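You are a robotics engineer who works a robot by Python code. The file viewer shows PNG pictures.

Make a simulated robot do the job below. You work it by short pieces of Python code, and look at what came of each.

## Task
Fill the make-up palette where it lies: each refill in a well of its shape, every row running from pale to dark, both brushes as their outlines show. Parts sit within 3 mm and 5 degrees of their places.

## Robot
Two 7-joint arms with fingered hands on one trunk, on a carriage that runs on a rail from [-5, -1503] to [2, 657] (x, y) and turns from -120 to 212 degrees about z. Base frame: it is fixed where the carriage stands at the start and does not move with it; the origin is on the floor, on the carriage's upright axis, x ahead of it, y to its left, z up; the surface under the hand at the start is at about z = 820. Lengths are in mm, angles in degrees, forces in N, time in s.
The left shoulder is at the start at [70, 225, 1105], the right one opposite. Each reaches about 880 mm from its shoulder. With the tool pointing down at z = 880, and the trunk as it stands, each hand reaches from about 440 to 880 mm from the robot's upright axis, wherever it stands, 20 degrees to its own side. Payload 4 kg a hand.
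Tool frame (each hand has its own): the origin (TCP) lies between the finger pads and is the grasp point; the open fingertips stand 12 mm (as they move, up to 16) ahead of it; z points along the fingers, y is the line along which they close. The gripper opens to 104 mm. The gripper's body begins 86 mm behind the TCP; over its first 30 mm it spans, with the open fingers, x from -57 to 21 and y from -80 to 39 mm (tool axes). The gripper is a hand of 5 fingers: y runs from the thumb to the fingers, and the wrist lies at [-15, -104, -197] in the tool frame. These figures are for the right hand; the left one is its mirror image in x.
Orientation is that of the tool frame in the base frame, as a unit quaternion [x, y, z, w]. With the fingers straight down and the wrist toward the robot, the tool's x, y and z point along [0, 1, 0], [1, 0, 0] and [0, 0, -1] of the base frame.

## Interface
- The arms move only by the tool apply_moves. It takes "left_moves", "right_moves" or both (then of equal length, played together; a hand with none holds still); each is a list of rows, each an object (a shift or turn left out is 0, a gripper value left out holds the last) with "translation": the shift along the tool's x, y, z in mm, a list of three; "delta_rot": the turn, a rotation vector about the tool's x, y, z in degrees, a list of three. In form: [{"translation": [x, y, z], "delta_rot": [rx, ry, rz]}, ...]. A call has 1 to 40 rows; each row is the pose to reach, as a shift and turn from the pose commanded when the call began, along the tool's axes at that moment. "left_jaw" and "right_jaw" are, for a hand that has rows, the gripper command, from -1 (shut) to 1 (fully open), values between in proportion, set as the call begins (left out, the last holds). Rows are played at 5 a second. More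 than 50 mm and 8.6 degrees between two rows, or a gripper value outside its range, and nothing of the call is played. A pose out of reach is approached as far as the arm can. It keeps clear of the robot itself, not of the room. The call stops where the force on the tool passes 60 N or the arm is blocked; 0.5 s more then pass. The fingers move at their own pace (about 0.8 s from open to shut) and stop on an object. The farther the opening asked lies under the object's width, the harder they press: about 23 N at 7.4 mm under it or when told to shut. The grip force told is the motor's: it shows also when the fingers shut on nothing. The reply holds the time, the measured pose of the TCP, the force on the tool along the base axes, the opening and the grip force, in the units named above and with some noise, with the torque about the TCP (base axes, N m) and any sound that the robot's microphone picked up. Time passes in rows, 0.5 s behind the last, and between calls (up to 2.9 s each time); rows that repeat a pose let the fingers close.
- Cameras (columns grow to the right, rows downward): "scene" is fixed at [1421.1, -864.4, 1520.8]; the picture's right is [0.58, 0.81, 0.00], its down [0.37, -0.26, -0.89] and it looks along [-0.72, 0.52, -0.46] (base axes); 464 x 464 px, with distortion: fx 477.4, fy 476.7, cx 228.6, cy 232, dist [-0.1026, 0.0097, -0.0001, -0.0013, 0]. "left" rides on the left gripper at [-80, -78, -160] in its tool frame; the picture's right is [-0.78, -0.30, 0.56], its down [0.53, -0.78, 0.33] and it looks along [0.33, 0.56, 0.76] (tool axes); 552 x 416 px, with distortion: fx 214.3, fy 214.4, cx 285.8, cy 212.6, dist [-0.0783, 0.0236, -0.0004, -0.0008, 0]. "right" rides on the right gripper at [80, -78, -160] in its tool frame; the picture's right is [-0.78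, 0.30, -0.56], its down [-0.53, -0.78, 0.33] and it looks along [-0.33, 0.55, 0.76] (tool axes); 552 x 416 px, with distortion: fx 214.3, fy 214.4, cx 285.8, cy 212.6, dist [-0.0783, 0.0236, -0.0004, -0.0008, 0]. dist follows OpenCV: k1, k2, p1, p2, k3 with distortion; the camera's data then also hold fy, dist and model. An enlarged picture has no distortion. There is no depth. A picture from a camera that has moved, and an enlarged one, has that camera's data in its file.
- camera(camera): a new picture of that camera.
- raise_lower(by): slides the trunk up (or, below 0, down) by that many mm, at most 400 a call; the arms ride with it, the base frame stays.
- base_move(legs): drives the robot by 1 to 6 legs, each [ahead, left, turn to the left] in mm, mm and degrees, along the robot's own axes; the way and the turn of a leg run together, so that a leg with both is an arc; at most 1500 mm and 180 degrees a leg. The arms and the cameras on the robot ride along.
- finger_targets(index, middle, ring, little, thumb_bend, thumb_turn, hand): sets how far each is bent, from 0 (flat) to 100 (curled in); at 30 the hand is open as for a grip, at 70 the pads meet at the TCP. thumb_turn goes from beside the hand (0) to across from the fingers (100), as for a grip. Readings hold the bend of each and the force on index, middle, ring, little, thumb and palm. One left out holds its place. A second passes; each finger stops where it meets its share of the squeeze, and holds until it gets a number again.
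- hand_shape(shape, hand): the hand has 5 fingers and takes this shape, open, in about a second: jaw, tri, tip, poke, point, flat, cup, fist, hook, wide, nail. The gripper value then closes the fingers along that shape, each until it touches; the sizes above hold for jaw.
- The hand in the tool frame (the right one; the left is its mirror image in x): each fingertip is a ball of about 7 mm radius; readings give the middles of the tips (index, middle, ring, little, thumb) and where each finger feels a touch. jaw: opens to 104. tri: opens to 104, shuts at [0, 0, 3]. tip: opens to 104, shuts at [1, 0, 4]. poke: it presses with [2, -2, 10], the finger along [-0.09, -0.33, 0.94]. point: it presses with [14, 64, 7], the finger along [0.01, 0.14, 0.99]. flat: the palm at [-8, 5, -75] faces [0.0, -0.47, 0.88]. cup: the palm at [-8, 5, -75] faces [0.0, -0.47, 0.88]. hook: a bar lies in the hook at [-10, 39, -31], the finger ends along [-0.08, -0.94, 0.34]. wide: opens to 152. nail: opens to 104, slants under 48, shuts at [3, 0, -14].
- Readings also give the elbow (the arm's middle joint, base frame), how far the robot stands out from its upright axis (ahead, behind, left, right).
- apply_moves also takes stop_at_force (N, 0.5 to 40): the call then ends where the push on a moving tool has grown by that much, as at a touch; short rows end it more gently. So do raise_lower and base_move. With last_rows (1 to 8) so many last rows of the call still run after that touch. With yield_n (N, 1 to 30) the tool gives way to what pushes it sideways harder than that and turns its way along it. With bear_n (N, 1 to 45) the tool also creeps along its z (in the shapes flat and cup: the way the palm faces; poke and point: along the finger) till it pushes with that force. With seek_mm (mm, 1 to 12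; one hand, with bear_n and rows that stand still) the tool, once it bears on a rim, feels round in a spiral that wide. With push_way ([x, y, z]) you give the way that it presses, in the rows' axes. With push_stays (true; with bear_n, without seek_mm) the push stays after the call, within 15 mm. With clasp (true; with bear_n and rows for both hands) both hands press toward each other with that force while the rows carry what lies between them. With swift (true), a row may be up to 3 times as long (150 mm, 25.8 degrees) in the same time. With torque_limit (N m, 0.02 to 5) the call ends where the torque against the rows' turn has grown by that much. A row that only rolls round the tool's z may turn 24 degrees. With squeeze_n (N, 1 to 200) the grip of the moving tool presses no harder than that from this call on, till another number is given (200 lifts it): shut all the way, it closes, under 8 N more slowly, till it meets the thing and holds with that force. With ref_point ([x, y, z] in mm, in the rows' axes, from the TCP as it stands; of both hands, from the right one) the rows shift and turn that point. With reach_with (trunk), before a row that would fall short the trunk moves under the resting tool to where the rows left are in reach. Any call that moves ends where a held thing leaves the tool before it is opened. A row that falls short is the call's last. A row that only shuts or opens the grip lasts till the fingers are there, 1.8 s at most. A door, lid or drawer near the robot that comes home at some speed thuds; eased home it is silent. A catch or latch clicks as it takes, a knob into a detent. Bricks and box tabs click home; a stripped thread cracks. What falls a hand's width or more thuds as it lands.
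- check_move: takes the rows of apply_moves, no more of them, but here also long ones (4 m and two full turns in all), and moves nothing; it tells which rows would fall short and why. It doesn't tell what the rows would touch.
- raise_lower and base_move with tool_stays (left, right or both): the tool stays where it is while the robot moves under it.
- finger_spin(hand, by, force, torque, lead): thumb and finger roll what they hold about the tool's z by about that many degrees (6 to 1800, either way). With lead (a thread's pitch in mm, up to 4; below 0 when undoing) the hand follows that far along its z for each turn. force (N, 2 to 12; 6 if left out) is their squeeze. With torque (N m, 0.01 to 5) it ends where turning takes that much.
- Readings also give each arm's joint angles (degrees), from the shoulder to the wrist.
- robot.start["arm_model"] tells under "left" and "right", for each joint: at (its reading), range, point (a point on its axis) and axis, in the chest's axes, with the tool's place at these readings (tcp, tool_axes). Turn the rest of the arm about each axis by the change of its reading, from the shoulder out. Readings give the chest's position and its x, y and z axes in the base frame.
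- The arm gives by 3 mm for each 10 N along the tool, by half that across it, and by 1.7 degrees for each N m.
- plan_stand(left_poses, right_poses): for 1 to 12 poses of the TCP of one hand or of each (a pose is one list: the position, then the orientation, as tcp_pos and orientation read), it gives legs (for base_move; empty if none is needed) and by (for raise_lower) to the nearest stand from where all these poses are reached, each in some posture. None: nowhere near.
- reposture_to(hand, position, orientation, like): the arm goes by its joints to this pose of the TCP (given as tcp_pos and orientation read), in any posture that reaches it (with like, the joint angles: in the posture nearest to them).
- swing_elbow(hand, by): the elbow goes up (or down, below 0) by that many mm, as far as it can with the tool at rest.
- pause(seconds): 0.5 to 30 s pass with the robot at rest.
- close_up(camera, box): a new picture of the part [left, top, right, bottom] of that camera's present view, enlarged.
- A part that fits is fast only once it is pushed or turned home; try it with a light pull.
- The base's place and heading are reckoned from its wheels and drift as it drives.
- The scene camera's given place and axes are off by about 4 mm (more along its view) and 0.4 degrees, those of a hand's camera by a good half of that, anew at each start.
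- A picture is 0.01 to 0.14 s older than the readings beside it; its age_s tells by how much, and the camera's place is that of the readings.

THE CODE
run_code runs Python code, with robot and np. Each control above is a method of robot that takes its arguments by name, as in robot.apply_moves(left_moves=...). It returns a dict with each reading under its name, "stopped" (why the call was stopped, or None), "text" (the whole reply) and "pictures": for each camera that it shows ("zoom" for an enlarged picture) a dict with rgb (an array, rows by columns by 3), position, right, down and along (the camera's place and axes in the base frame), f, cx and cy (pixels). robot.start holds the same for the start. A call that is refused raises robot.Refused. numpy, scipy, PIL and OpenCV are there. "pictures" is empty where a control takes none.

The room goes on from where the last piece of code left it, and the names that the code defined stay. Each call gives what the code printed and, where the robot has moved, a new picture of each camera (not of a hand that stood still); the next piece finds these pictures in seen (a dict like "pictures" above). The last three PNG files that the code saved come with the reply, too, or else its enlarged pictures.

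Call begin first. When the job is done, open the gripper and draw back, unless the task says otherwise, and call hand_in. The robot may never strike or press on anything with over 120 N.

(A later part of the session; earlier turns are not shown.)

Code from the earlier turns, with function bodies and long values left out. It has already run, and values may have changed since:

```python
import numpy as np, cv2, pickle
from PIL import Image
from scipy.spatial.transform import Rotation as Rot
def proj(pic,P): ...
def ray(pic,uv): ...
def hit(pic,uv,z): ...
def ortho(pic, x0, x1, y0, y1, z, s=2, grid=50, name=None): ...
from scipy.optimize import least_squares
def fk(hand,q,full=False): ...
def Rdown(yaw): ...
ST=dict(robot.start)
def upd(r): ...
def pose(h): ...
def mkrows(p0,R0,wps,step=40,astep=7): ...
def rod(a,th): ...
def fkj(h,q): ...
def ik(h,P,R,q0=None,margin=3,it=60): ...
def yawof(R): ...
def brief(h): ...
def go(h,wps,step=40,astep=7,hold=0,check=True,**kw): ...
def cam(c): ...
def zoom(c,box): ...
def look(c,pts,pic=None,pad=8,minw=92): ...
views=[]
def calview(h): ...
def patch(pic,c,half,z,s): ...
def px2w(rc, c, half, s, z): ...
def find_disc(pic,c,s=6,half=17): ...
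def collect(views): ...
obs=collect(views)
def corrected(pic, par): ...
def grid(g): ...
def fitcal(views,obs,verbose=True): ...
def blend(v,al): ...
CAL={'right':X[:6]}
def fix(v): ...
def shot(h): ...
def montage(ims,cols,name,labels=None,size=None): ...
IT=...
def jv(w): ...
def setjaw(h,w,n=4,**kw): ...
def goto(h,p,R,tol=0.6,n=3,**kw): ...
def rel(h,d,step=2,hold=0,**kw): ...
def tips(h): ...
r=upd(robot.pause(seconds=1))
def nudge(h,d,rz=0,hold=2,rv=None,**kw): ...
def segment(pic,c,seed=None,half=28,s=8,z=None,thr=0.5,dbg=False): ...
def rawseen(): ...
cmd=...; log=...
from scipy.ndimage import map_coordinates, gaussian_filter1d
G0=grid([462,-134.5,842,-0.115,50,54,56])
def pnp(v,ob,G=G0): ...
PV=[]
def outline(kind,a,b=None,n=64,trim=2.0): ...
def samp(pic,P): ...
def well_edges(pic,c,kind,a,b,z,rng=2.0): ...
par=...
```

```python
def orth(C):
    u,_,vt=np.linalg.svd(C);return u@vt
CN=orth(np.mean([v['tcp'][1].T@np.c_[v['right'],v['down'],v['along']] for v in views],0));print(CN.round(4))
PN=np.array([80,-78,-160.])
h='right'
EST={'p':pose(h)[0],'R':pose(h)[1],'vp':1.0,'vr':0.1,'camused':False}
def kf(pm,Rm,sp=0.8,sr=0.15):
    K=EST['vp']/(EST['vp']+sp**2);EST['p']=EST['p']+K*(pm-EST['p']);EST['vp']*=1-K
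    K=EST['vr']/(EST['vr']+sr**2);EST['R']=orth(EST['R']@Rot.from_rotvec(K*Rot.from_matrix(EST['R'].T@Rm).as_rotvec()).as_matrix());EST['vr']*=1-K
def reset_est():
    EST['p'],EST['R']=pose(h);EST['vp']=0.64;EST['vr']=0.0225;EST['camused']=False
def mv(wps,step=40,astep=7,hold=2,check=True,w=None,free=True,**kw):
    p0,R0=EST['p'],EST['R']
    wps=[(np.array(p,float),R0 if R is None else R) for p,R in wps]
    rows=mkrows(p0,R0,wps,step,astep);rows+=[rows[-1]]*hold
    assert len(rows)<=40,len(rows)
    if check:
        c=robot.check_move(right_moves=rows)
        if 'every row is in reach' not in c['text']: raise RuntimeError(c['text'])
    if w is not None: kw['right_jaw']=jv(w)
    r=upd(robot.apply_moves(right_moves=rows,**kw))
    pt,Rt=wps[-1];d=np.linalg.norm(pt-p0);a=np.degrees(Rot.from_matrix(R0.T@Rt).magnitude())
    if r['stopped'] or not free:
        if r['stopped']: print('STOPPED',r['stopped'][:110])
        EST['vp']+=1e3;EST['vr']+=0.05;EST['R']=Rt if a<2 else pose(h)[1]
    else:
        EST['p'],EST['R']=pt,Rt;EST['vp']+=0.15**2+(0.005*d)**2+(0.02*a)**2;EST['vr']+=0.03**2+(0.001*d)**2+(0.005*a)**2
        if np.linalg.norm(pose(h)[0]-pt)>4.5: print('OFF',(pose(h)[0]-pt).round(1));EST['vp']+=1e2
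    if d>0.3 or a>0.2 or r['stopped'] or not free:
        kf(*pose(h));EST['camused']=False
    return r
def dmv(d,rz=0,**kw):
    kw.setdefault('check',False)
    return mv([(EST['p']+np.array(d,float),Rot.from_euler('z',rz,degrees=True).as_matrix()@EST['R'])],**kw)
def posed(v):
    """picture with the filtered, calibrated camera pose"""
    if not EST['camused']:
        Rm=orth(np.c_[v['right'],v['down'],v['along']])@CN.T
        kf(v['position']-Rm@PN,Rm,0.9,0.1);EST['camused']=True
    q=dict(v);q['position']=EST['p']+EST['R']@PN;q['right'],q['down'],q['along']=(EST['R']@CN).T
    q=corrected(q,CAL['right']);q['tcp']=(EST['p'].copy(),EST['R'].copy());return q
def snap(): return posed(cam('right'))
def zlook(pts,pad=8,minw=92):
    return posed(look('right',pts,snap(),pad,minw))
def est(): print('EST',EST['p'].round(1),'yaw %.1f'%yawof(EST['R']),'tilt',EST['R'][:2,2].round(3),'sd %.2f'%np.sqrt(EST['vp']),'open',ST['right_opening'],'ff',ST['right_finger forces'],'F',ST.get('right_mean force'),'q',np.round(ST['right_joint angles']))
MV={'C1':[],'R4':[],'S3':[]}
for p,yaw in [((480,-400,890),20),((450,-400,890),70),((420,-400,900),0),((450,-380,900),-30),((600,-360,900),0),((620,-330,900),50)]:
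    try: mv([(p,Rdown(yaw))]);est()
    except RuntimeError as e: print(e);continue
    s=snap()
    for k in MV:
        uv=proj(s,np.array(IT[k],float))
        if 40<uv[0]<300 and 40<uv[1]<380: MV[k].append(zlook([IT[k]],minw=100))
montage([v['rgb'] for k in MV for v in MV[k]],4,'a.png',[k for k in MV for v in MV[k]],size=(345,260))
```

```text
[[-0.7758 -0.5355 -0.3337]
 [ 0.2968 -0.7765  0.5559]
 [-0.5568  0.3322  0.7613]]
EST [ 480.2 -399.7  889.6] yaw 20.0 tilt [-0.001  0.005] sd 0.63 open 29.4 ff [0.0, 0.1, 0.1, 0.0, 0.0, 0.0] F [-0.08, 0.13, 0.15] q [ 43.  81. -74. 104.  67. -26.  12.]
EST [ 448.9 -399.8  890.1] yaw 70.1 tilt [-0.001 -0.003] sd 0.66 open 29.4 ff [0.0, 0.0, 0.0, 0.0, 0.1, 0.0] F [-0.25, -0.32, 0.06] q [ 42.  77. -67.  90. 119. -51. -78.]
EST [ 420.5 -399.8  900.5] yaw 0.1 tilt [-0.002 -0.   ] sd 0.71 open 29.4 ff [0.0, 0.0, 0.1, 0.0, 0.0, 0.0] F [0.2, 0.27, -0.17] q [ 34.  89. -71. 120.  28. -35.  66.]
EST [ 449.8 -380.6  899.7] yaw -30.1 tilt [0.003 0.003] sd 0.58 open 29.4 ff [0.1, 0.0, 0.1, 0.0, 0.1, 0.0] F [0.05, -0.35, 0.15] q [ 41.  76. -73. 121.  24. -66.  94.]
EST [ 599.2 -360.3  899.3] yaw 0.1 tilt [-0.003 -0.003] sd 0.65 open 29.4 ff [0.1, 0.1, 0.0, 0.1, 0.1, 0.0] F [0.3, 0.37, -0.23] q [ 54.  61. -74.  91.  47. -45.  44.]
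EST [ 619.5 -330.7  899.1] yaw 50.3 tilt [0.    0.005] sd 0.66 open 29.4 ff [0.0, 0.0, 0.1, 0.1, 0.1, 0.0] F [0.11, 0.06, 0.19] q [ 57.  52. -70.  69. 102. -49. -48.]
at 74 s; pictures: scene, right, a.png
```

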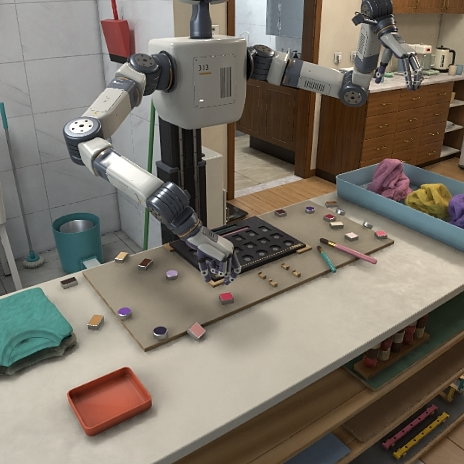

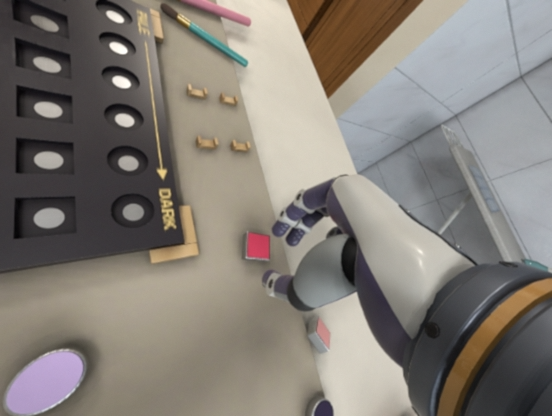

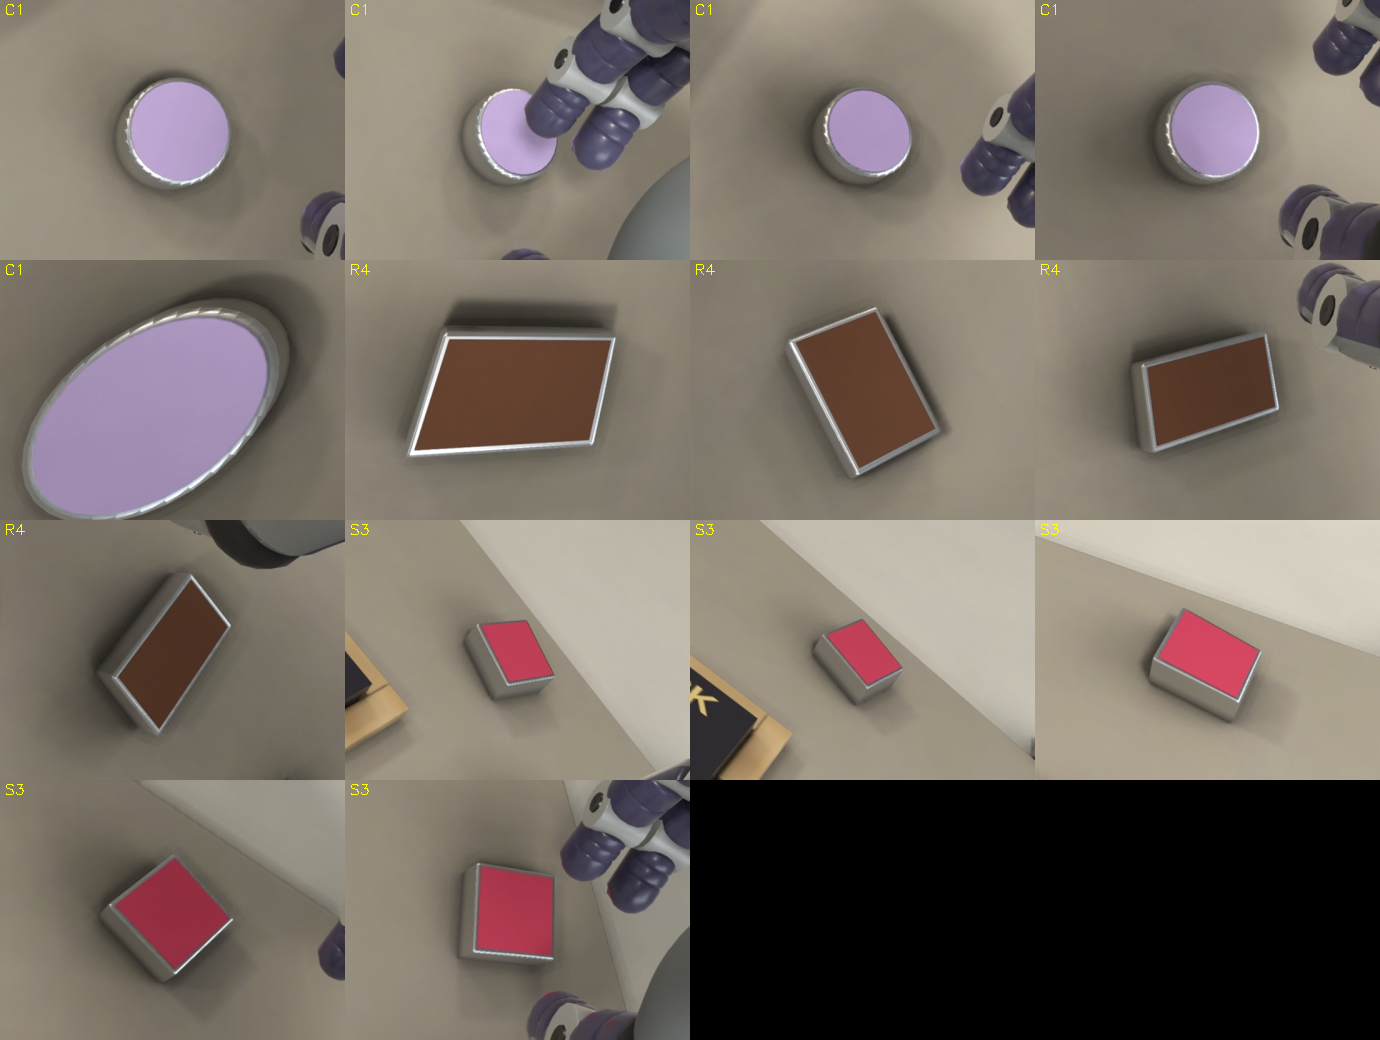

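```python
DIM={'C':[14.8,14.8],'S':[13.8,13.8],'R':[18.8,10.8]}
def Rz(a): return Rot.from_euler('z',a,degrees=True).as_matrix()
def powder_edges(pic,k,c,R,rng=2.0,dim=None,n=96,col=None):
    a,b=DIM[k] if dim is None else dim
    P,N=outline(k,a,b,n,trim=1.5)
    t=np.arange(-rng-0.8,rng+.01,0.05)
    L=P[:,None]+N[:,None]*t[None,:,None]
    Q=c+L@R[:,:2].T
    g=samp(pic,Q)
    ok=~np.isnan(g).any((1,2));g=np.nan_to_num(g)
    g=gaussian_filter1d(g,1.5,axis=1)
    inner=g[:,:10].mean(1)
    if col is None: col=np.median(inner[ok],0)
    # inside must be the powder (shade allowed)
    sc=(inner@col)/(col@col)
    ok&=(np.linalg.norm(inner-sc[:,None]*col,axis=1)<14)&(sc>0.6)&(sc<1.4)
    D=np.linalg.norm(g-inner[:,None],axis=2)
    out=[];NN=[]
    for i in np.where(ok)[0]:
        j=np.argmax(D[i]>20)
        if D[i,j]<=20 or j<10 or j>len(t)-12: continue
        pk=D[i,j:j+11].max();jj=j-6+np.argmax(D[i,j-6:j+11]>pk/2)
        f=(pk/2-D[i,jj-1])/max(1e-6,D[i,jj]-D[i,jj-1]);f=np.clip(f,0,1)
        out.append(Q[i,jj-1]*(1-f)+Q[i,jj]*f);NN.append(N[i])
    return np.array(out).reshape(-1,3),np.array(NN).reshape(-1,2)
def edge_res(cp,Q,N,k,c,R,dim):
    nrm=R[:,2];d=Q-cp
    H=cp+d*(((c-cp)@nrm)/(d@nrm))[:,None]
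    l=(H-c)@R[:,:2]
    if k=='C': return np.linalg.norm(l,axis=1)-dim[0]
    return (l*N).sum(1)-np.abs(N)@np.array(dim)
def coarse(pic,k,c):
    c=np.array(c,float)
    K,ce,col=segment(pic,c)
    (cx,cy),(w_,h_),an=cv2.minAreaRect(K[:,:2].astype(np.float32))
    if w_<h_: an+=90;w_,h_=h_,w_
    return np.array([cx,cy,c[2]]),(0 if k=='C' else (an+90)%180-90),(w_,h_),col
for name in MV:
    k=name[0];vs=MV[name]
    c,an,wh,col=coarse(vs[0],k,IT[name][:2]+[845]);print(name,c.round(1),an,wh)
    loc=[]
    for v in vs:
        try: loc.append(coarse(v,k,c)[0])
        except: loc.append(c)
    x=np.r_[c,an,DIM[k]]
    E=[(v['position'],*powder_edges(v,k,l if abs(l-c).max()<3 else c,Rz(an))) for v,l in zip(vs,loc)]
    print([len(e[1]) for e in E])
    def res(x):
        off=x[6:].reshape(-1,3);dim=x[4:6]
        return np.concatenate([edge_res(cp+o,Q+o,N,k,x[:3],Rz(x[3]),dim)/0.3 for (cp,Q,N),o in zip(E,off)]+[off.ravel()/0.7*0.5,[1e-3*x[3],1e-3*x[5]]])
    s=least_squares(res,np.r_[x,np.zeros(3*len(vs))],loss='soft_l1',f_scale=0.5)
    print(s.x[:6].round(2),np.median(abs(s.fun))*.3);print(s.x[6:].reshape(-1,3).round(1))
```

```text
C1 [ 460.9 -367.1  845. ] 0 (28.72844123840332, 25.401281356811523)
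[96, 76, 96, 96, 82]
[ 4.6111e+02 -3.6817e+02  8.4704e+02 -1.8000e-01  1.4280e+01 -0.0000e+00] 0.052278342331142945
[[ 0.2  0.  -0.3]
 [-0.4  0.2  2.1]
 [ 0.5 -0.3 -0.3]
 [ 0.2 -0.9  0.4]
 [-0.6  1.  -0.7]]
R4 [ 373. -400.  845.] -54.46232223510742 (36.42910385131836, 20.546770095825195)
[96, 96, 96, 96]
[ 372.65 -400.07  844.65  -54.41   18.48   10.49] 0.0080848973017984
[[-0.3  0.1  0.2]
 [-0.2  0.1  0.3]
 [ 0.1 -0.1 -0.9]
 [ 0.5 -0.1  0.1]]
S3 [ 630.4 -311.7  845. ] 72.21611022949219 (26.34537124633789, 26.2083797454834)
[96, 96, 96, 96, 96]
[ 628.55 -311.75  847.03   72.31   13.28   13.18] 0.03741385603836278
[[-0.3  0.2  0.7]
 [-0.3 -0.   0.7]
 [ 0.8 -0.9 -0.1]
 [-0.1 -0.3 -1.2]
 [ 0.2  1.5 -0.3]]
at 74 s; pictures: none, as the robot has not moved
```

```python
DIM={'C':[14.5,14.5],'S':[13.5,13.5],'R':[18.5,10.5]}
OUT={'C':[16,16],'S':[15,15],'R':[20,12]}
def fit_top(pic,k,c,R,mode='flat',rng=2.0,it=3,zs=None,col=None):
    c=np.array(c,float)
    for i in range(it):
        Q,N=powder_edges(pic,k,c,R,rng if i==0 else min(rng,1.2),col=col)
        if len(Q)<15: raise RuntimeError('few edges %d'%len(Q))
        c0,R0=c,R
        def un(x): return c0+x[:3],Rot.from_rotvec(np.radians(x[3:])).as_matrix()@R0
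        def res(x):
            cc,RR=un(x)
            w=np.array([0,0,{'flat':100,'z':0.01,'free':0.01}[mode],*([100,100] if mode!='free' else [0.003,0.003]),0.001 if k!='C' else 1])
            return np.r_[edge_res(pic['position'],Q,N,k,cc,RR,DIM[k]),x*w]
        s=least_squares(res,np.zeros(6),loss='soft_l1',f_scale=0.08)
        c,R=un(s.x)
    return c,R,len(Q),np.median(abs(s.fun[:-6]))
def poly(k,dim,n=64):
    if k=='C':
        t=np.arange(n+1)*2*np.pi/n;return dim[0]*np.c_[np.cos(t),np.sin(t)]
    a,b=dim;return np.array([[a,b],[-a,b],[-a,-b],[a,-b],[a,b]],float)
def draw(im,pic,P,colr,sc=1):
    uv=(proj(pic,P)+.5)*sc-.5
    cv2.polylines(im,[np.round(uv*16).astype(np.int32)],False,colr,1,cv2.LINE_AA,4)
def overlay(pic,k,c,R,H=12,sc=1,outer=True):
    im=cv2.resize(pic['rgb'],None,fx=sc,fy=sc,interpolation=cv2.INTER_CUBIC)
    draw(im,pic,c+poly(k,DIM[k])@R[:,:2].T,(0,255,0),sc)
    if outer:
        draw(im,pic,c-R[:,2]*1+poly(k,OUT[k])@R[:,:2].T,(255,255,0),sc)
        draw(im,pic,c-R[:,2]*H+poly(k,OUT[k])@R[:,:2].T,(0,255,255),sc)
    return im
ims=[]
for name,i,c,an in [('R4',1,[372.6,-400,845],-54.4),('R4',3,[372.6,-400,845],-54.4),('S3',2,[630,-311.7,845],72.3),('C1',2,[461,-368,845],0)]:
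    v=MV[name][i];cc,R,n,e=fit_top(v,name[0],c,Rz(an),'z');print(name,cc.round(2),n,e)
    im=overlay(v,name[0],cc,R,sc=2);u=(proj(v,cc)*2).astype(int)
    ims.append(im[max(0,u[1]-300):u[1]+300,max(0,u[0]-320):u[0]+320])
montage(ims,2,'a.png')
```

```text
R4 [ 372.84 -400.11  844.13] 96 0.005984443568442188
R4 [ 372.1  -400.16  844.29] 96 0.009073680528880246
S3 [ 631.8  -311.58  842.96] 96 0.05751707523681304
C1 [ 462.42 -368.59  844.01] 96 0.026711067172623615
at 74 s; pictures: a.png
```

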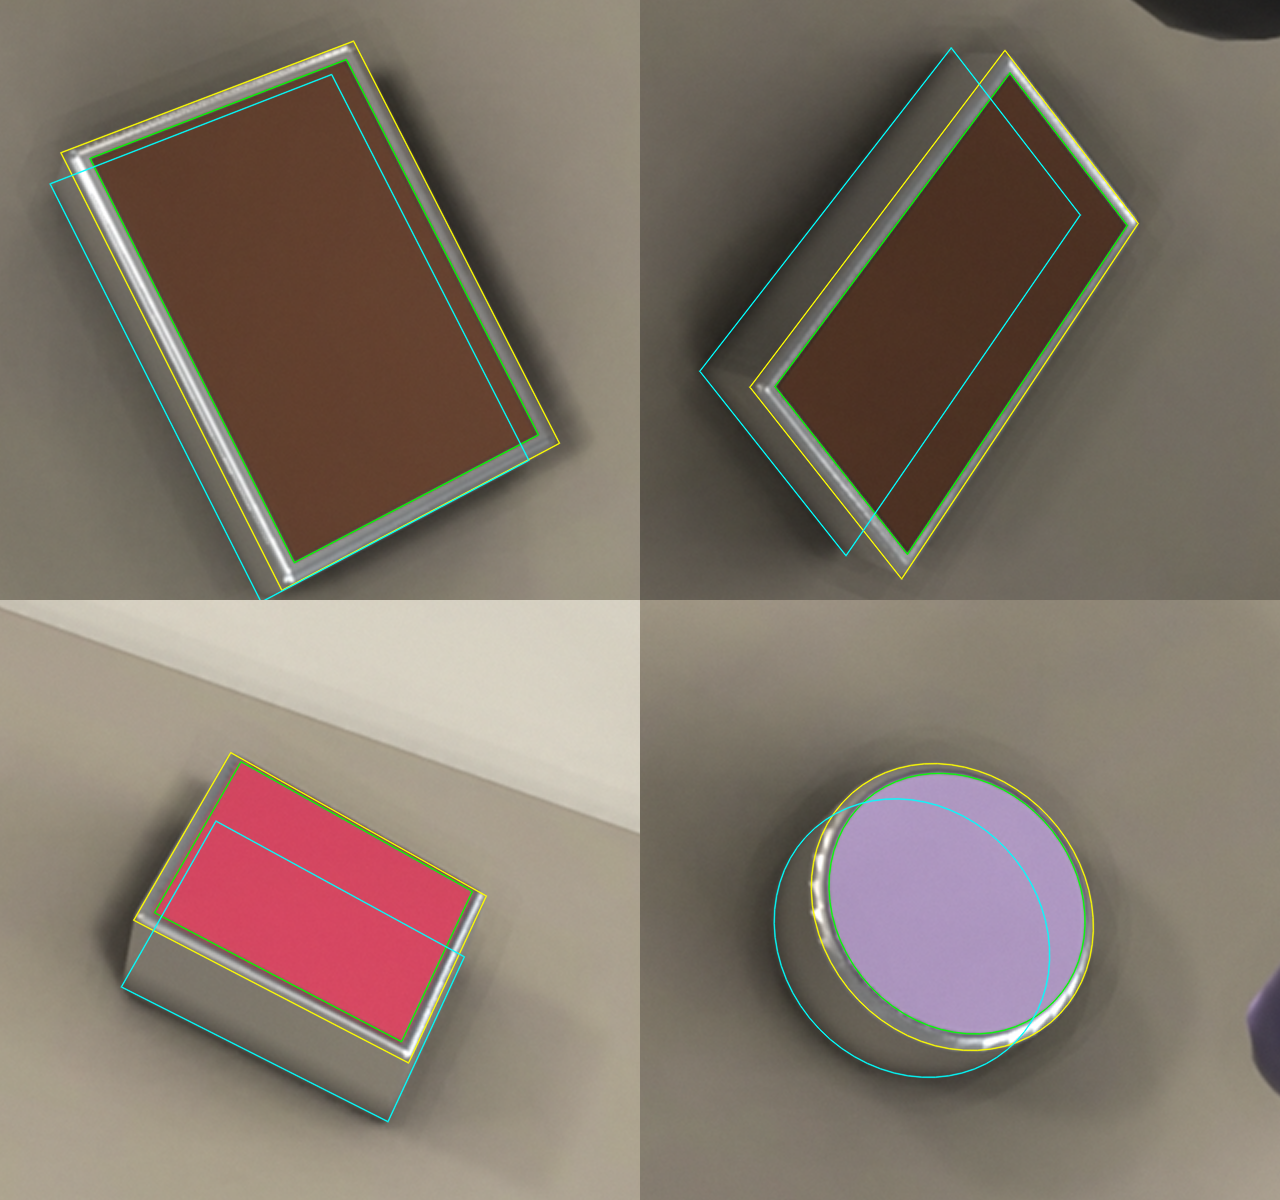

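```python
mv([((560,-250,980),Rdown(50)),((480,-50,1000),Rdown(70))]);est()
s=snap()
z=zlook([[300,100,844],[300,380,844],[660,380,844],[660,100,844]],pad=4)
ortho(z,270,700,50,400,844,2.2,name='a.png')
Image.fromarray(z['rgb']).save('b.png')
l=look('left',[[300,100,844],[330,380,844],[660,380,844],[660,100,844]],pad=4)
ortho(l,270,700,50,400,844,2.2,name='c.png')
```

```text
EST [480.  -49.9 999.7] yaw 69.9 tilt [ 0.001 -0.004] sd 0.73 open 29.4 ff [0.0, 0.0, 0.1, 0.0, 0.0, 0.0] F [-0.12, 0.67, 0.1] q [ 69.  42. -80. 111.  75. -55.  -3.]
at 77 s; pictures: scene, right, a.png, b.png, c.png
```

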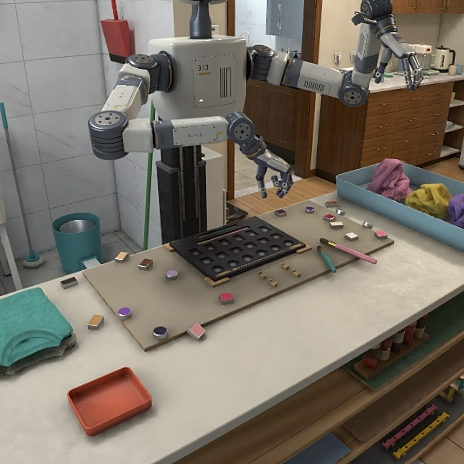

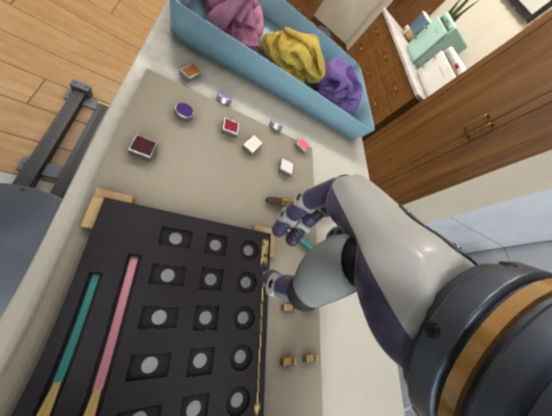

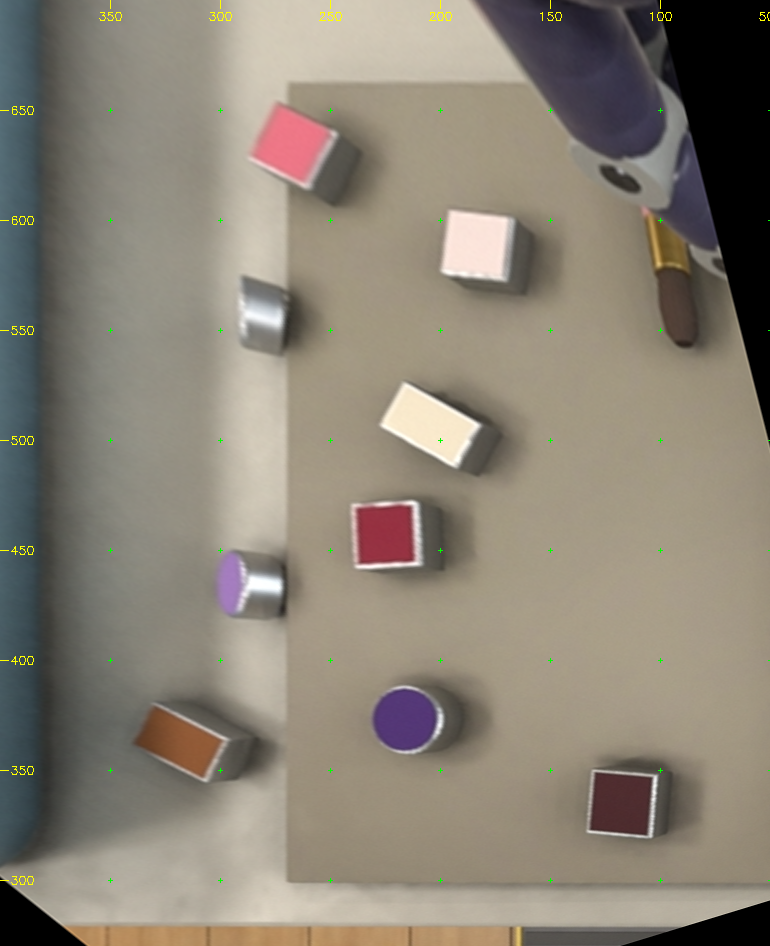

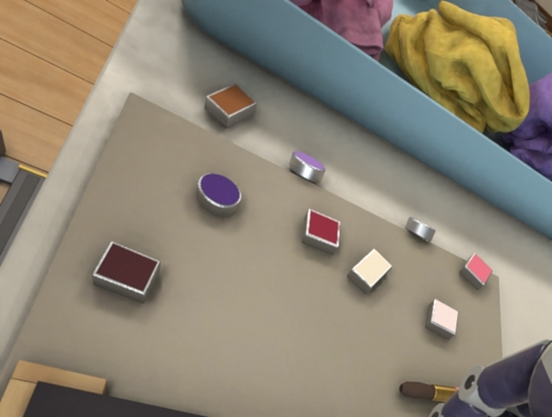

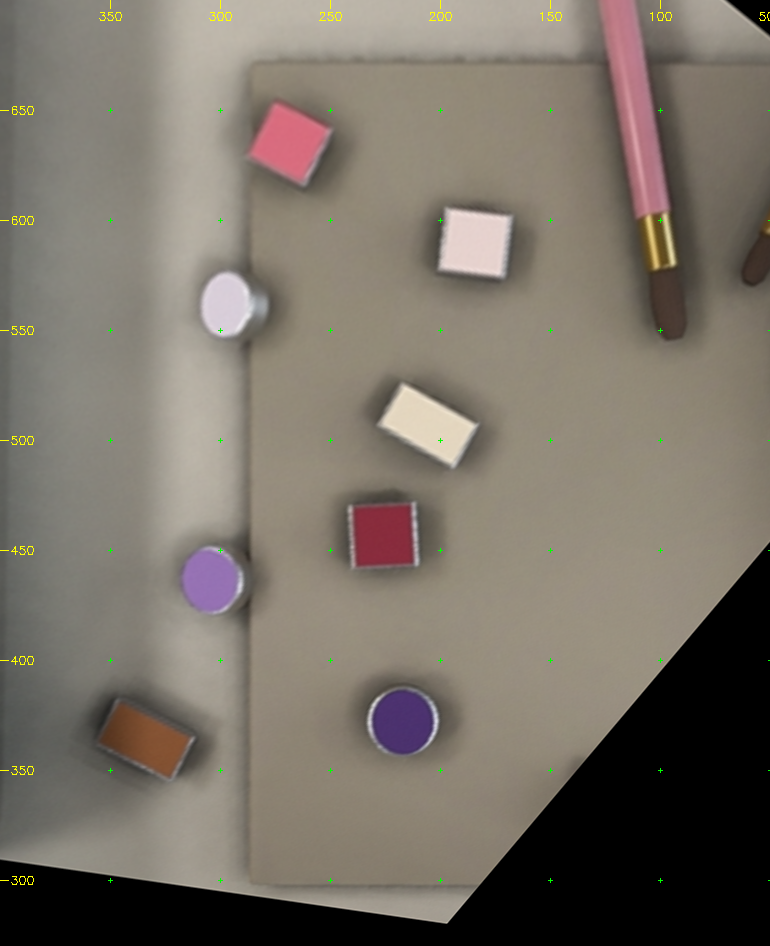

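```python
IT.update({'C0':[562,296,840],'C2':[436,302,840],'C4':[373,216,844],'S0':[590,183,844],'S2':[635,268,844],'S4':[457,225,844],'S5':[335,118,844],'R0':[508,205,844],'R3':[363,330,832]})
for k in ['S3','C5','C3','C1','R4','R1']: IT[k][2]=844
for k in ['R2','R5']: IT[k][2]=832
WID={'C':32,'S':30,'R':24}
LOGP={}
def near(a,ref,per): return ref+(a-ref+per/2)%per-per/2
def angof(R): return np.degrees(np.arctan2(R[1,0],R[0,0]))
def measure(name,c=None,an=None,mode='z',minw=100,rng=2.0):
    k=name[0];c=np.array(IT[name] if c is None else c,float)
    v=zlook([c],minw=minw)
    col=None
    if an is None:
        c,an,wh,col=coarse(v,k,c)
    cc,R,n,e=fit_top(v,k,c,Rz(an),mode,rng=rng,col=col)
    return v,cc,R,n,e
def gyaw(k,an,ref):
    return ref if k=='C' else near(an,ref,90) if k=='S' else near(an+90,ref,180)
def crop(v,k,c,R,sc=1.5,half=220,**kw):
    im=overlay(v,k,c,R,sc=sc,**kw);u=(proj(v,c)*sc).astype(int)
    return im[max(0,u[1]-half):u[1]+half,max(0,u[0]-half):u[0]+half]
name='S3'
mv([((560,-250,960),Rdown(20)),((630,-312,895),Rdown(-17.7))],w=46);est()
v,c,R,n,e=measure(name);print(c.round(2),angof(R),n,e)
v2,c2,R2,n,e=measure(name,mode='flat');print(c2.round(2),angof(R2),n,e)
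yaw=gyaw('S',angof(R),-17)
mv([((c2[0],c2[1],862),Rdown(yaw))],step=15);est()
v3,c3,R3,n,e=measure(name,c2,angof(R2),'z',minw=120);print(c3.round(2),angof(R3),n,e)
montage([crop(v,'S',c,R),crop(v3,'S',c3,R3)],2,'a.png')
print(ST['right_fingertips'])
```

```text
EST [ 629.4 -311.3  892.8] yaw -17.7 tilt [-0.005  0.001] sd 0.76 open 45.5 ff [0.0, 0.0, 0.0, 0.1, 0.0, 0.1] F [0.43, -0.15, -0.2] q [ 55.  49. -73.  88.  34. -61.  67.]
[ 629.82 -311.52  843.96] -17.74285858487427 96 0.00807040955335836
[ 629.81 -311.5   844.  ] -17.748250663654854 96 0.008464831360043945
EST [ 630.3 -311.4  862. ] yaw -17.7 tilt [-0.001  0.   ] sd 0.49 open 45.5 ff [0.0, 0.0, 0.1, 0.0, 0.0, 0.1] F [0.34, -0.3, -0.08] q [ 53.  47. -74.  85.  32. -58.  68.]
[ 630.17 -312.34  844.18] -17.627525478484497 96 0.016515859091374985
[[9.1, 30.1, 3.7], [-8.3, 30.2, 4.2], [-24.4, -7.2, -56.2], [-37.0, -8.0, -62.5], [-0.1, -31.0, 3.7]]
at 81 s; pictures: scene, right, a.png
```

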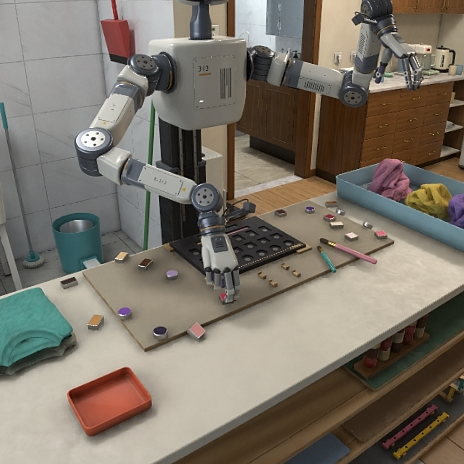

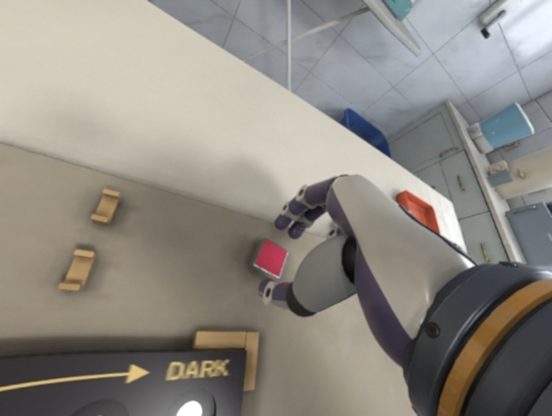

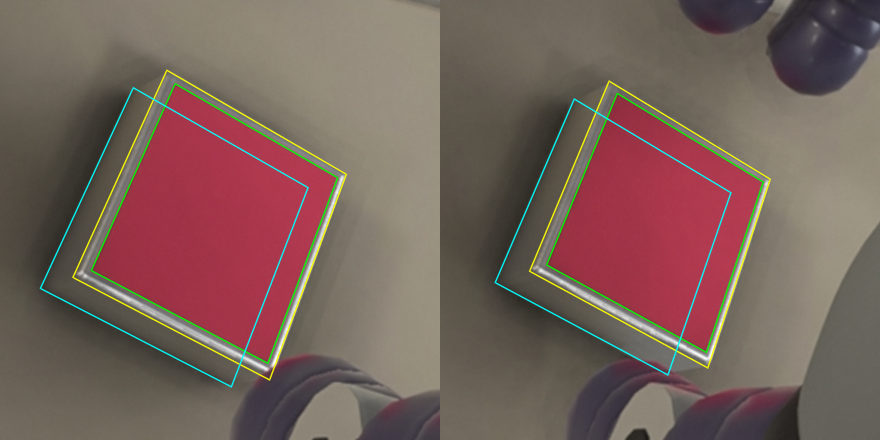

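```python
def intool(c,R):
    return EST['R'].T@(c-EST['p']), EST['R'].T@R
mv([((c3[0],c3[1],848),None)],step=5,check=False);est()
v,c,R,n,e=measure(name,c3,angof(R3),'z',minw=120);print(c.round(2),intool(c,R)[0].round(2),n,e)
r=dmv([0,0,-9],step=0.75,hold=0,stop_at_force=2.5);print(r['text'].split('right_tcp_pos')[1])
upd(robot.pause(seconds=1));est()
v=zlook([c],minw=120)
c4,R4,n,e=fit_top(v,'S',c,R,'z',rng=2.5);print(c4.round(2),intool(c4,R4)[0].round(2),n,e)
a=look('scene',[EST['p']],minw=60)
montage([overlay(v,'S',c4,R4),a['rgb']],2,'a.png')
```

```text
EST [ 630.2 -312.8  848.2] yaw -17.7 tilt [-0.002  0.   ] sd 0.40 open 45.5 ff [0.0, 0.1, 0.1, 0.0, 0.0, 0.0] F [-0.02, 0.26, -0.24] q [ 52.  47. -75.  83.  31. -56.  69.]
[ 630.55 -311.52  843.91] [ 1.22 -0.2   4.47] 96 0.022394212391287915
STOPPED stopped in row 9 (right hand): the force on the tool changed by as much as was asked; the commanded pose now l
: [630.6, -312.9, 843.9]
right_orientation: [0.808, 0.59, -0.001, -0.001]
right_ft_force: [-0.3, 0.4, -0.1]
right_torque: [-0.01, -0.03, 0.03]
right_opening: 45.7
right_grasp_force: 0.1
right_shape: tri
right_bend: [52.0, 52.0, 95.0, 96.0, 53.0, 100.0]
right_finger forces: [0.1, 0.4, 0.0, 0.1, 0.1, 0.0]
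right_fingertips: [[9.1, 30.1, 3.7], [-8.3, 30.2, 4.2], [-24.4, -7.2, -56.2], [-37.0, -8.0, -62.5], [-0.1, -31.0, 3.7]]
right_touch: [-, [-12.6, 29.1, 12.1], -, -, -]
right_joint angles: [52.0, 46.6, -74.8, 82.3, 30.3, -55.5, 69.4]
right_elbow: [269.0, -457.9, 1139.4]
right joints allow a turn about the tool's z of: [110.0, -40.0]
trunk travel left (down, up): [-782.0, 158.0]
robot x, y, heading: [-1.3, -0.8, -0.0]
stands out: [692.0, 228.0, 878.0, 1723.0]
chest position: [-0.3, 0.1, 1288.0]
chest axes: [[1.0, 0.0, 0.0001], [0.0, 1.0, -0.0001], [-0.0001, 0.0001, 1.0]]
stopped in row 9 (right hand): the force on the tool changed by as much as was asked; the commanded pose now lies on the row's line, as far along as the tool got
EST [ 630.6 -312.9  843.9] yaw -17.7 tilt [-0.003  0.   ] sd 0.80 open 45.7 ff [0.0, 0.4, 0.0, 0.0, 0.1, 0.0] F [0.31, 0.16, 0.49] q [ 52.  46. -75.  82.  30. -56.  69.]
[ 631.08 -312.39  843.97] [ 0.25 -0.13  0.11] 96 0.02634800503011192
at 86 s; pictures: scene, right, a.png
```

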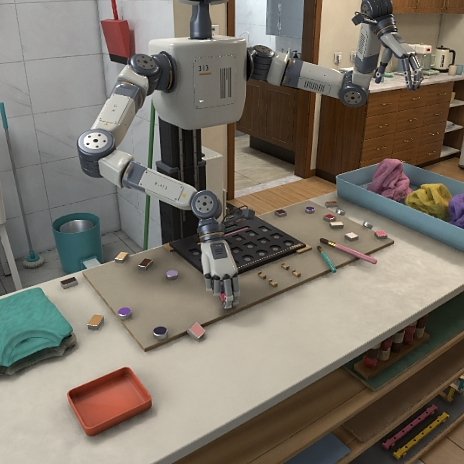

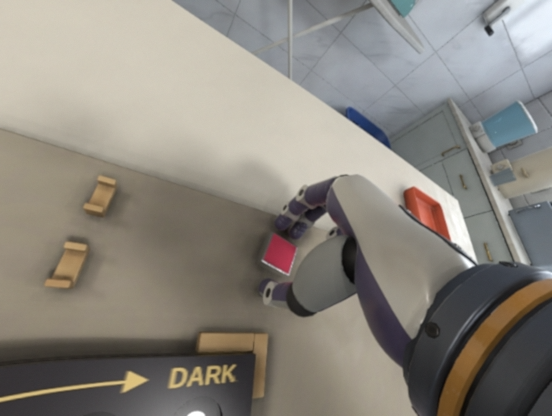

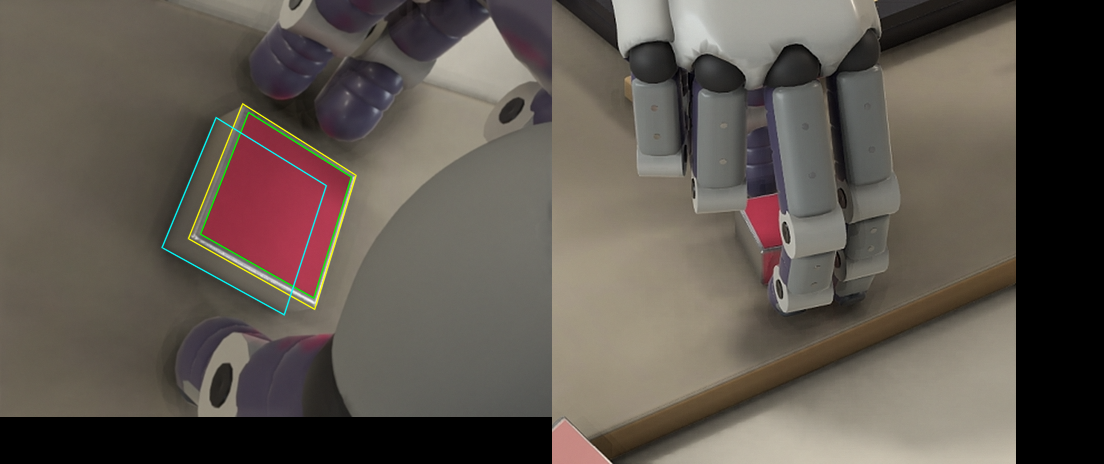

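```python
dmv([0,0,2.6])
r=mv([(EST['p'],None)],hold=7,check=False,right_jaw=-1,squeeze_n=5);est();print(r['right_grasp_force'],r['right_fingertips'],r.get('right_touch'))
v=zlook([c4],minw=120);c5,R5,n,e=fit_top(v,'S',c4,R4,'z',rng=2.5);print(c5.round(2),intool(c5,R5)[0].round(2),n,e,angof(R5))
HELD={'k':'S','t':intool(c5,R5)[0],'R':intool(c5,R5)[1]}
def held_pose(): return EST['p']+EST['R']@HELD['t'],EST['R']@HELD['R']
def see_held(v=None,mode='free',rng=2.0):
    c,R=held_pose()
    if v is None: v=zlook([c],minw=110);c,R=held_pose()
    c,R,n,e=fit_top(v,HELD['k'],c,R,mode,rng=rng)
    HELD['t'],HELD['R']=intool(c,R)
    print('held',HELD['t'].round(2),'normal',R[:2,2].round(3),'ang %.2f'%angof(R),n,'%.3f'%e)
    return v,c,R
dmv([0,0,40],step=8);est()
v,c,R=see_held()
a=look('scene',[EST['p']],minw=60)
montage([overlay(v,'S',c,R),a['rgb']],2,'a.png')
```

```text
EST [ 630.4 -312.8  846.5] yaw -17.7 tilt [-0.003  0.   ] sd 0.51 open 25.8 ff [2.6, 3.1, 0.1, 0.0, 5.7, 0.1] F [-0.04, -0.06, 0.15] q [ 52.  47. -75.  83.  30. -56.  69.]
4.8 [[9.6, 19.0, 3.6], [-9.7, 19.0, 3.6], [-24.4, -6.3, -63.9], [-36.3, -6.7, -69.0], [0.3, -22.1, 3.4]] [[8.9, 13.7, 4.2], [-9.6, 14.5, 4.1], None, None, [0.0, -16.3, 3.8]]
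[ 629.59 -311.98  844.01] [ 0.23 -1.03  2.48] 96 0.08650144592622322 -19.431211601381687
EST [ 630.4 -312.6  886.5] yaw -17.7 tilt [-0.003  0.001] sd 0.43 open 25.8 ff [2.6, 3.1, 0.0, 0.0, 5.7, 0.0] F [-0.54, 0.07, 0.31] q [ 55.  49. -73.  88.  33. -60.  67.]
held [ 0.19 -0.9   2.57] normal [0.02  0.012] ang -19.67 96 0.022
at 90 s; pictures: scene, right, a.png
```

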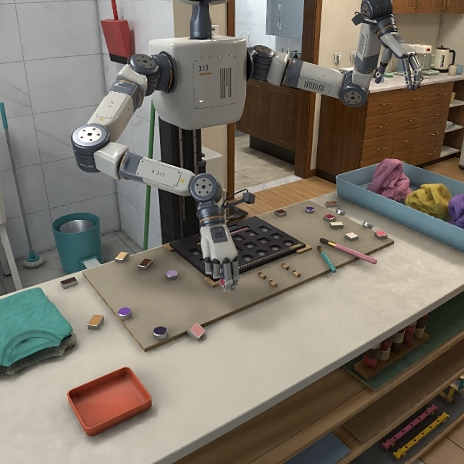

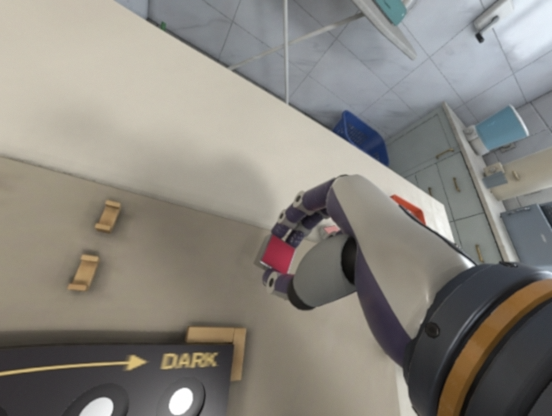

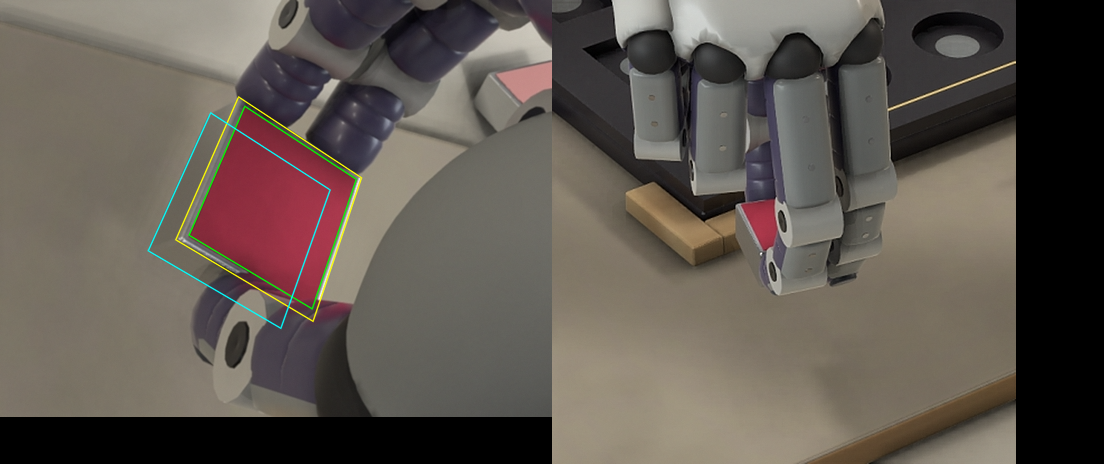

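```python
ZT=846.7   # palette top
PAL={'G':G0.copy(),'ang':-0.115}
SEAT={}    # index -> (offset from well centre, angle)
WELL={'C':(16.35,None),'S':(15.4,15.4),'R':(20.49,12.41)}
HM=np.array([(246,225),(286,186),(330,165),(380,170),(560,245),(560,420),(392,420),(350,305),(305,325),(255,318),(240,290),(240,260)],np.float32)
def unmasked(v,P):
    f=dict(v);f.update(f=214.3,fy=214.4,cx=285.8,cy=212.6,dist=np.array([-0.0783,0.0236,-0.0004,-0.0008,0]))
    uv=proj(f,np.asarray(P).reshape(-1,3))
    return np.array([cv2.pointPolygonTest(HM,(float(a),float(b)),False)<0 for a,b in uv],bool)
def inview(v,P,m=4):
    uv=proj(v,np.asarray(P,float));H,W=v['rgb'].shape[:2]
    return (uv[...,0]>m)&(uv[...,0]<W-m)&(uv[...,1]>m)&(uv[...,1]<H-m)
def repose(v,dp,dr):
    q=dict(v);Rm=Rot.from_rotvec(np.radians(dr)).as_matrix();p=v['tcp'][0]
    q['position']=p+dp+Rm@(v['position']-p)
    for a in('right','down','along'):q[a]=Rm@v[a]
    q['tcp']=(p+dp,Rm@v['tcp'][1]);return q
def localize(vs,sp=1.5,sr=0.25,verbose=True,apply=True):
    G=PAL['G'];x=np.zeros(6);Rp=Rz(PAL['ang'])
    for it in range(3):
        D=[];E=[]
        for vi,v0 in enumerate(vs):
            v=repose(v0,x[:3],x[3:])
            for i in range(18):
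                k='CSR'[i//6]
                if not inview(v,G[i],-30): continue
                if i in SEAT:
                    if SEAT[i] is None or it==0 and len(SEAT)<12: continue
                    c=G[i]+SEAT[i][0];R=Rz(PAL['ang']+SEAT[i][1])
                    try: Q,N=powder_edges(v,k,c,R,2.0 if it<2 else 1.2,n=48)
                    except Exception: continue
                    if len(Q)<10: continue
                    m=unmasked(v,Q)
                    if m.sum()>10: E.append((vi,proj(v,Q[m]),N[m],k,c,R,DIM[k],0.45))
                else:
                    if unmasked(v,G[i]+[[8,0,0],[-8,0,0],[0,8,0],[0,-8,0]]).all():
                        f=find_disc(v,G[i])
                        if f is not None: D.append((vi,i,proj(v,f[0])))
                    if it>0:
                        Q,N=well_edges(v,G[i],k,*WELL[k],ZT,rng=1.2)
                        if len(Q)<5: continue
                        m=unmasked(v,Q)
                        if m.sum()>8: E.append((vi,proj(v,Q[m]),N[m],k,np.r_[G[i][:2],ZT],Rp,[WELL[k][0],WELL[k][1] or 0],0.6))
        rays=[ray(vs[e[0]],e[1]) for e in E]
        def res(x):
            V=[repose(v,x[:3],x[3:]) for v in vs];Rm=Rot.from_rotvec(np.radians(x[3:])).as_matrix()
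            o=[(proj(V[vi],G[i])-uv)/V[vi]['f']*200/0.06 for vi,i,uv in D]
            for (vi,uv,N,k,c,R,dim,sg),d in zip(E,rays):
                cp=V[vi]['position'];o.append(edge_res(cp,cp+d@Rm.T*100,N,k,c,R,dim)/sg)
            return np.concatenate(o+[x[:3]/sp,x[3:]/sr])
        s=least_squares(res,x,loss='soft_l1',f_scale=0.7);x=s.x
    sd=np.sqrt(np.diag(np.linalg.inv(s.jac.T@s.jac)))
    if verbose: print('loc discs',len(D),'edges',len(E),'dx',x.round(2),'sd',sd[:3].round(2),'res %.2f'%np.median(abs(s.fun)))
    V=[repose(v,x[:3],x[3:]) for v in vs]
    if apply:
        EST['p'],EST['R']=V[0]['tcp'];EST['vp']=0.02;EST['vr']=0.002
    return V
def palette_shots():
    s=snap();G=PAL['G']
    return [posed(zoom('right',b)) for b in ([70,120,300,293],[70,243,300,416])]
def widx(name): return 'CSR'.index(name[0])*6+int(name[1])
def tool_for(ctop,Robj):
    R=Robj@HELD['R'].T;return np.array(ctop)-R@HELD['t'],R
def obj_target(i,ref):
    """level orientation for the held thing, tool yaw near ref"""
    k=HELD['k']
    if k=='C':
        R=Rdown(ref)@HELD['R'];return Rz(angof(R))
    a=angof(Rdown(ref)@HELD['R'])
    return Rz(near(PAL['ang'],a,90 if k=='S' else 180))
i=widx(name);Ro=obj_target(i,0)
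p,Rt=tool_for([*G0[i][:2],ZT+12+25],Ro)
mv([(EST['p']+[0,0,10],None),(p+[0,0,10],Rt),(p,Rt)]);est()
V=localize(palette_shots())
v,c,R=see_held()
p,Rt=tool_for([*G0[i][:2],ZT+12+3],obj_target(i,0))
mv([(p,Rt)],step=8,check=False);est()
V=localize(palette_shots())
v,c,R=see_held();print('bottom-well',(c-R[:,2]*12-np.r_[G0[i][:2],ZT]).round(2))
def drawwell(im,v,i,sc=1):
    k='CSR'[i//6];draw(im,v,np.r_[PAL['G'][i][:2],ZT]+poly(k,WELL[k])@Rz(PAL['ang'])[:,:2].T,(255,0,255),sc)
im=overlay(v,'S',c,R);drawwell(im,v,i)
im2=V[1]['rgb'].copy()
for j in range(18): drawwell(im2,V[1],j)
montage([im,im2],2,'a.png')
```

```text
EST [ 461.8 -161.3  886.1] yaw 1.8 tilt [0.012 0.018] sd 0.68 open 26.0 ff [2.2, 3.0, 0.0, 0.0, 5.1, 0.0] F [0.45, 0.06, -0.13] q [ 45.  51. -80. 122.  17. -71.  78.]
loc discs 11 edges 14 dx [-0.24  0.16  0.18 -0.08 -0.04  0.05] sd [0.05 0.05 0.08] res 0.07
held [-0.47 -0.62  2.83] normal [ 0.009 -0.008] ang 2.16 96 0.024
EST [ 462.6 -159.   864.5] yaw -0.4 tilt [0.022 0.008] sd 0.23 open 24.3 ff [2.2, 2.9, 0.0, 0.0, 5.1, 0.0] F [0.18, 0.18, -0.29] q [ 43.  49. -80. 119.  13. -71.  80.]
loc discs 9 edges 13 dx [ 0.44 -0.19 -0.43  0.05  0.07  0.13] sd [0.04 0.03 0.1 ] res 0.04
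held [-0.31 -0.76  3.02] normal [-0.012 -0.005] ang -0.34 96 0.030
bottom-well [0.61 0.16 2.29]
at 94 s; pictures: scene, right, a.png
```

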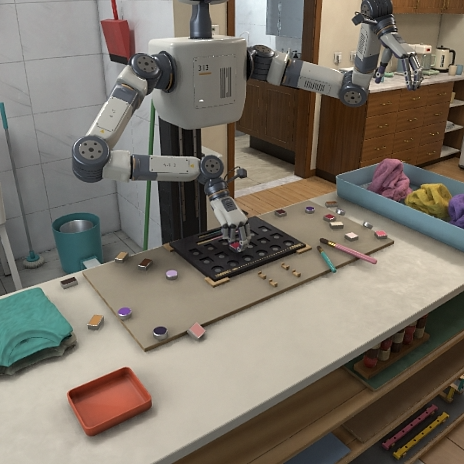

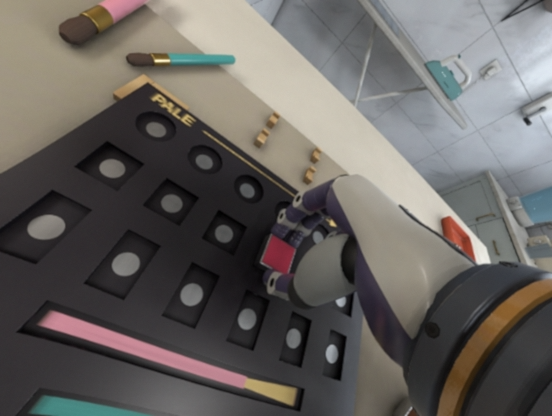

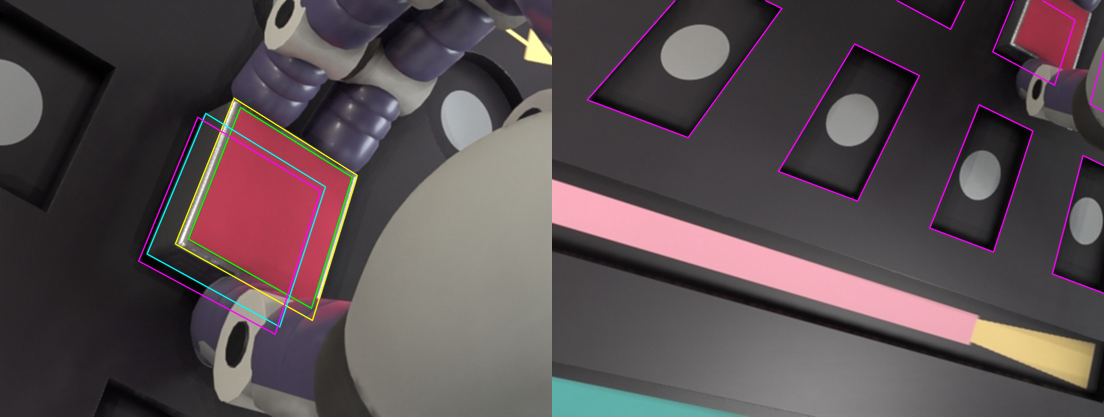

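```python
def trim(i,zb,tol=0.2,n=4):
    for it in range(n):
        V=localize(palette_shots(),sp=0.8,sr=0.15,verbose=False)
        v,c,R=see_held()
        e=c-R[:,2]*12-np.r_[PAL['G'][i][:2],ZT+zb]
        k=HELD['k'];da=0 if k=='C' else near(angof(R)-PAL['ang'],0,90 if k=='S' else 180)
        print('  err',e.round(2),'da %.2f'%da)
        if np.hypot(*e[:2])<tol and abs(da)<0.4 and abs(e[2])<1: break
        dmv(-e,rz=-da,step=4)
    return v,c,R
v,c,R=trim(i,1.5)
r=dmv([0,0,-7],step=0.7,hold=0,stop_at_force=3);print(r['right_ft_force'],r['right_finger forces'],r.get('right_touch'))
upd(robot.pause(seconds=0.5));est()
V=localize(palette_shots())
v,c,R=see_held();print('bottom-well',(c-R[:,2]*12-np.r_[G0[i][:2],ZT]).round(2))
im=overlay(v,'S',c,R);drawwell(im,v,i)
a=look('scene',[EST['p']],minw=60)
montage([im,a['rgb']],2,'a.png')
```

```text
held [-0.4  -0.67  3.2 ] normal [-0.015 -0.004] ang -0.23 96 0.024
  err [0.74 0.05 0.61] da -0.12
held [ 0.35 -0.6   2.71] normal [-0.007 -0.009] ang -1.86 96 0.032
  err [-0.97  0.86  1.25] da -1.74
held [ 0.1  -0.34  3.24] normal [-0.016  0.003] ang -0.29 96 0.027
  err [ 0.76 -0.3  -0.81] da -0.17
held [-0.   -0.25  3.44] normal [-0.016  0.004] ang 0.23 96 0.028
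  err [ 0.98 -0.25 -0.96] da 0.35
STOPPED stopped in row 10 (right hand): the force on the tool changed by as much as was asked; the commanded pose now 
[0.9, -0.6, -0.1] [2.9, 3.3, 0.1, 0.1, 5.5, 0.0] [[8.9, 15.1, 4.1], [-8.2, 15.1, 4.0], None, None, [0.3, -15.7, 4.0]]
EST [ 462.8 -159.9  859.8] yaw 1.4 tilt [0.02 0.01] sd 0.80 open 26.0 ff [3.0, 3.4, 0.0, 0.0, 5.3, 0.0] F [0.77, -0.37, 0.74] q [ 42.  49. -80. 119.  13. -70.  79.]
loc discs 7 edges 12 dx [-0.74 -0.62 -0.36 -0.03 -0.05 -0.03] sd [0.04 0.03 0.11] res 0.05
held [-0.02 -0.07  2.71] normal [ 0.    -0.007] ang -0.27 96 0.026
bottom-well [-0.08 -0.2  -1.37]
at 100 s; pictures: scene, right, a.png
```

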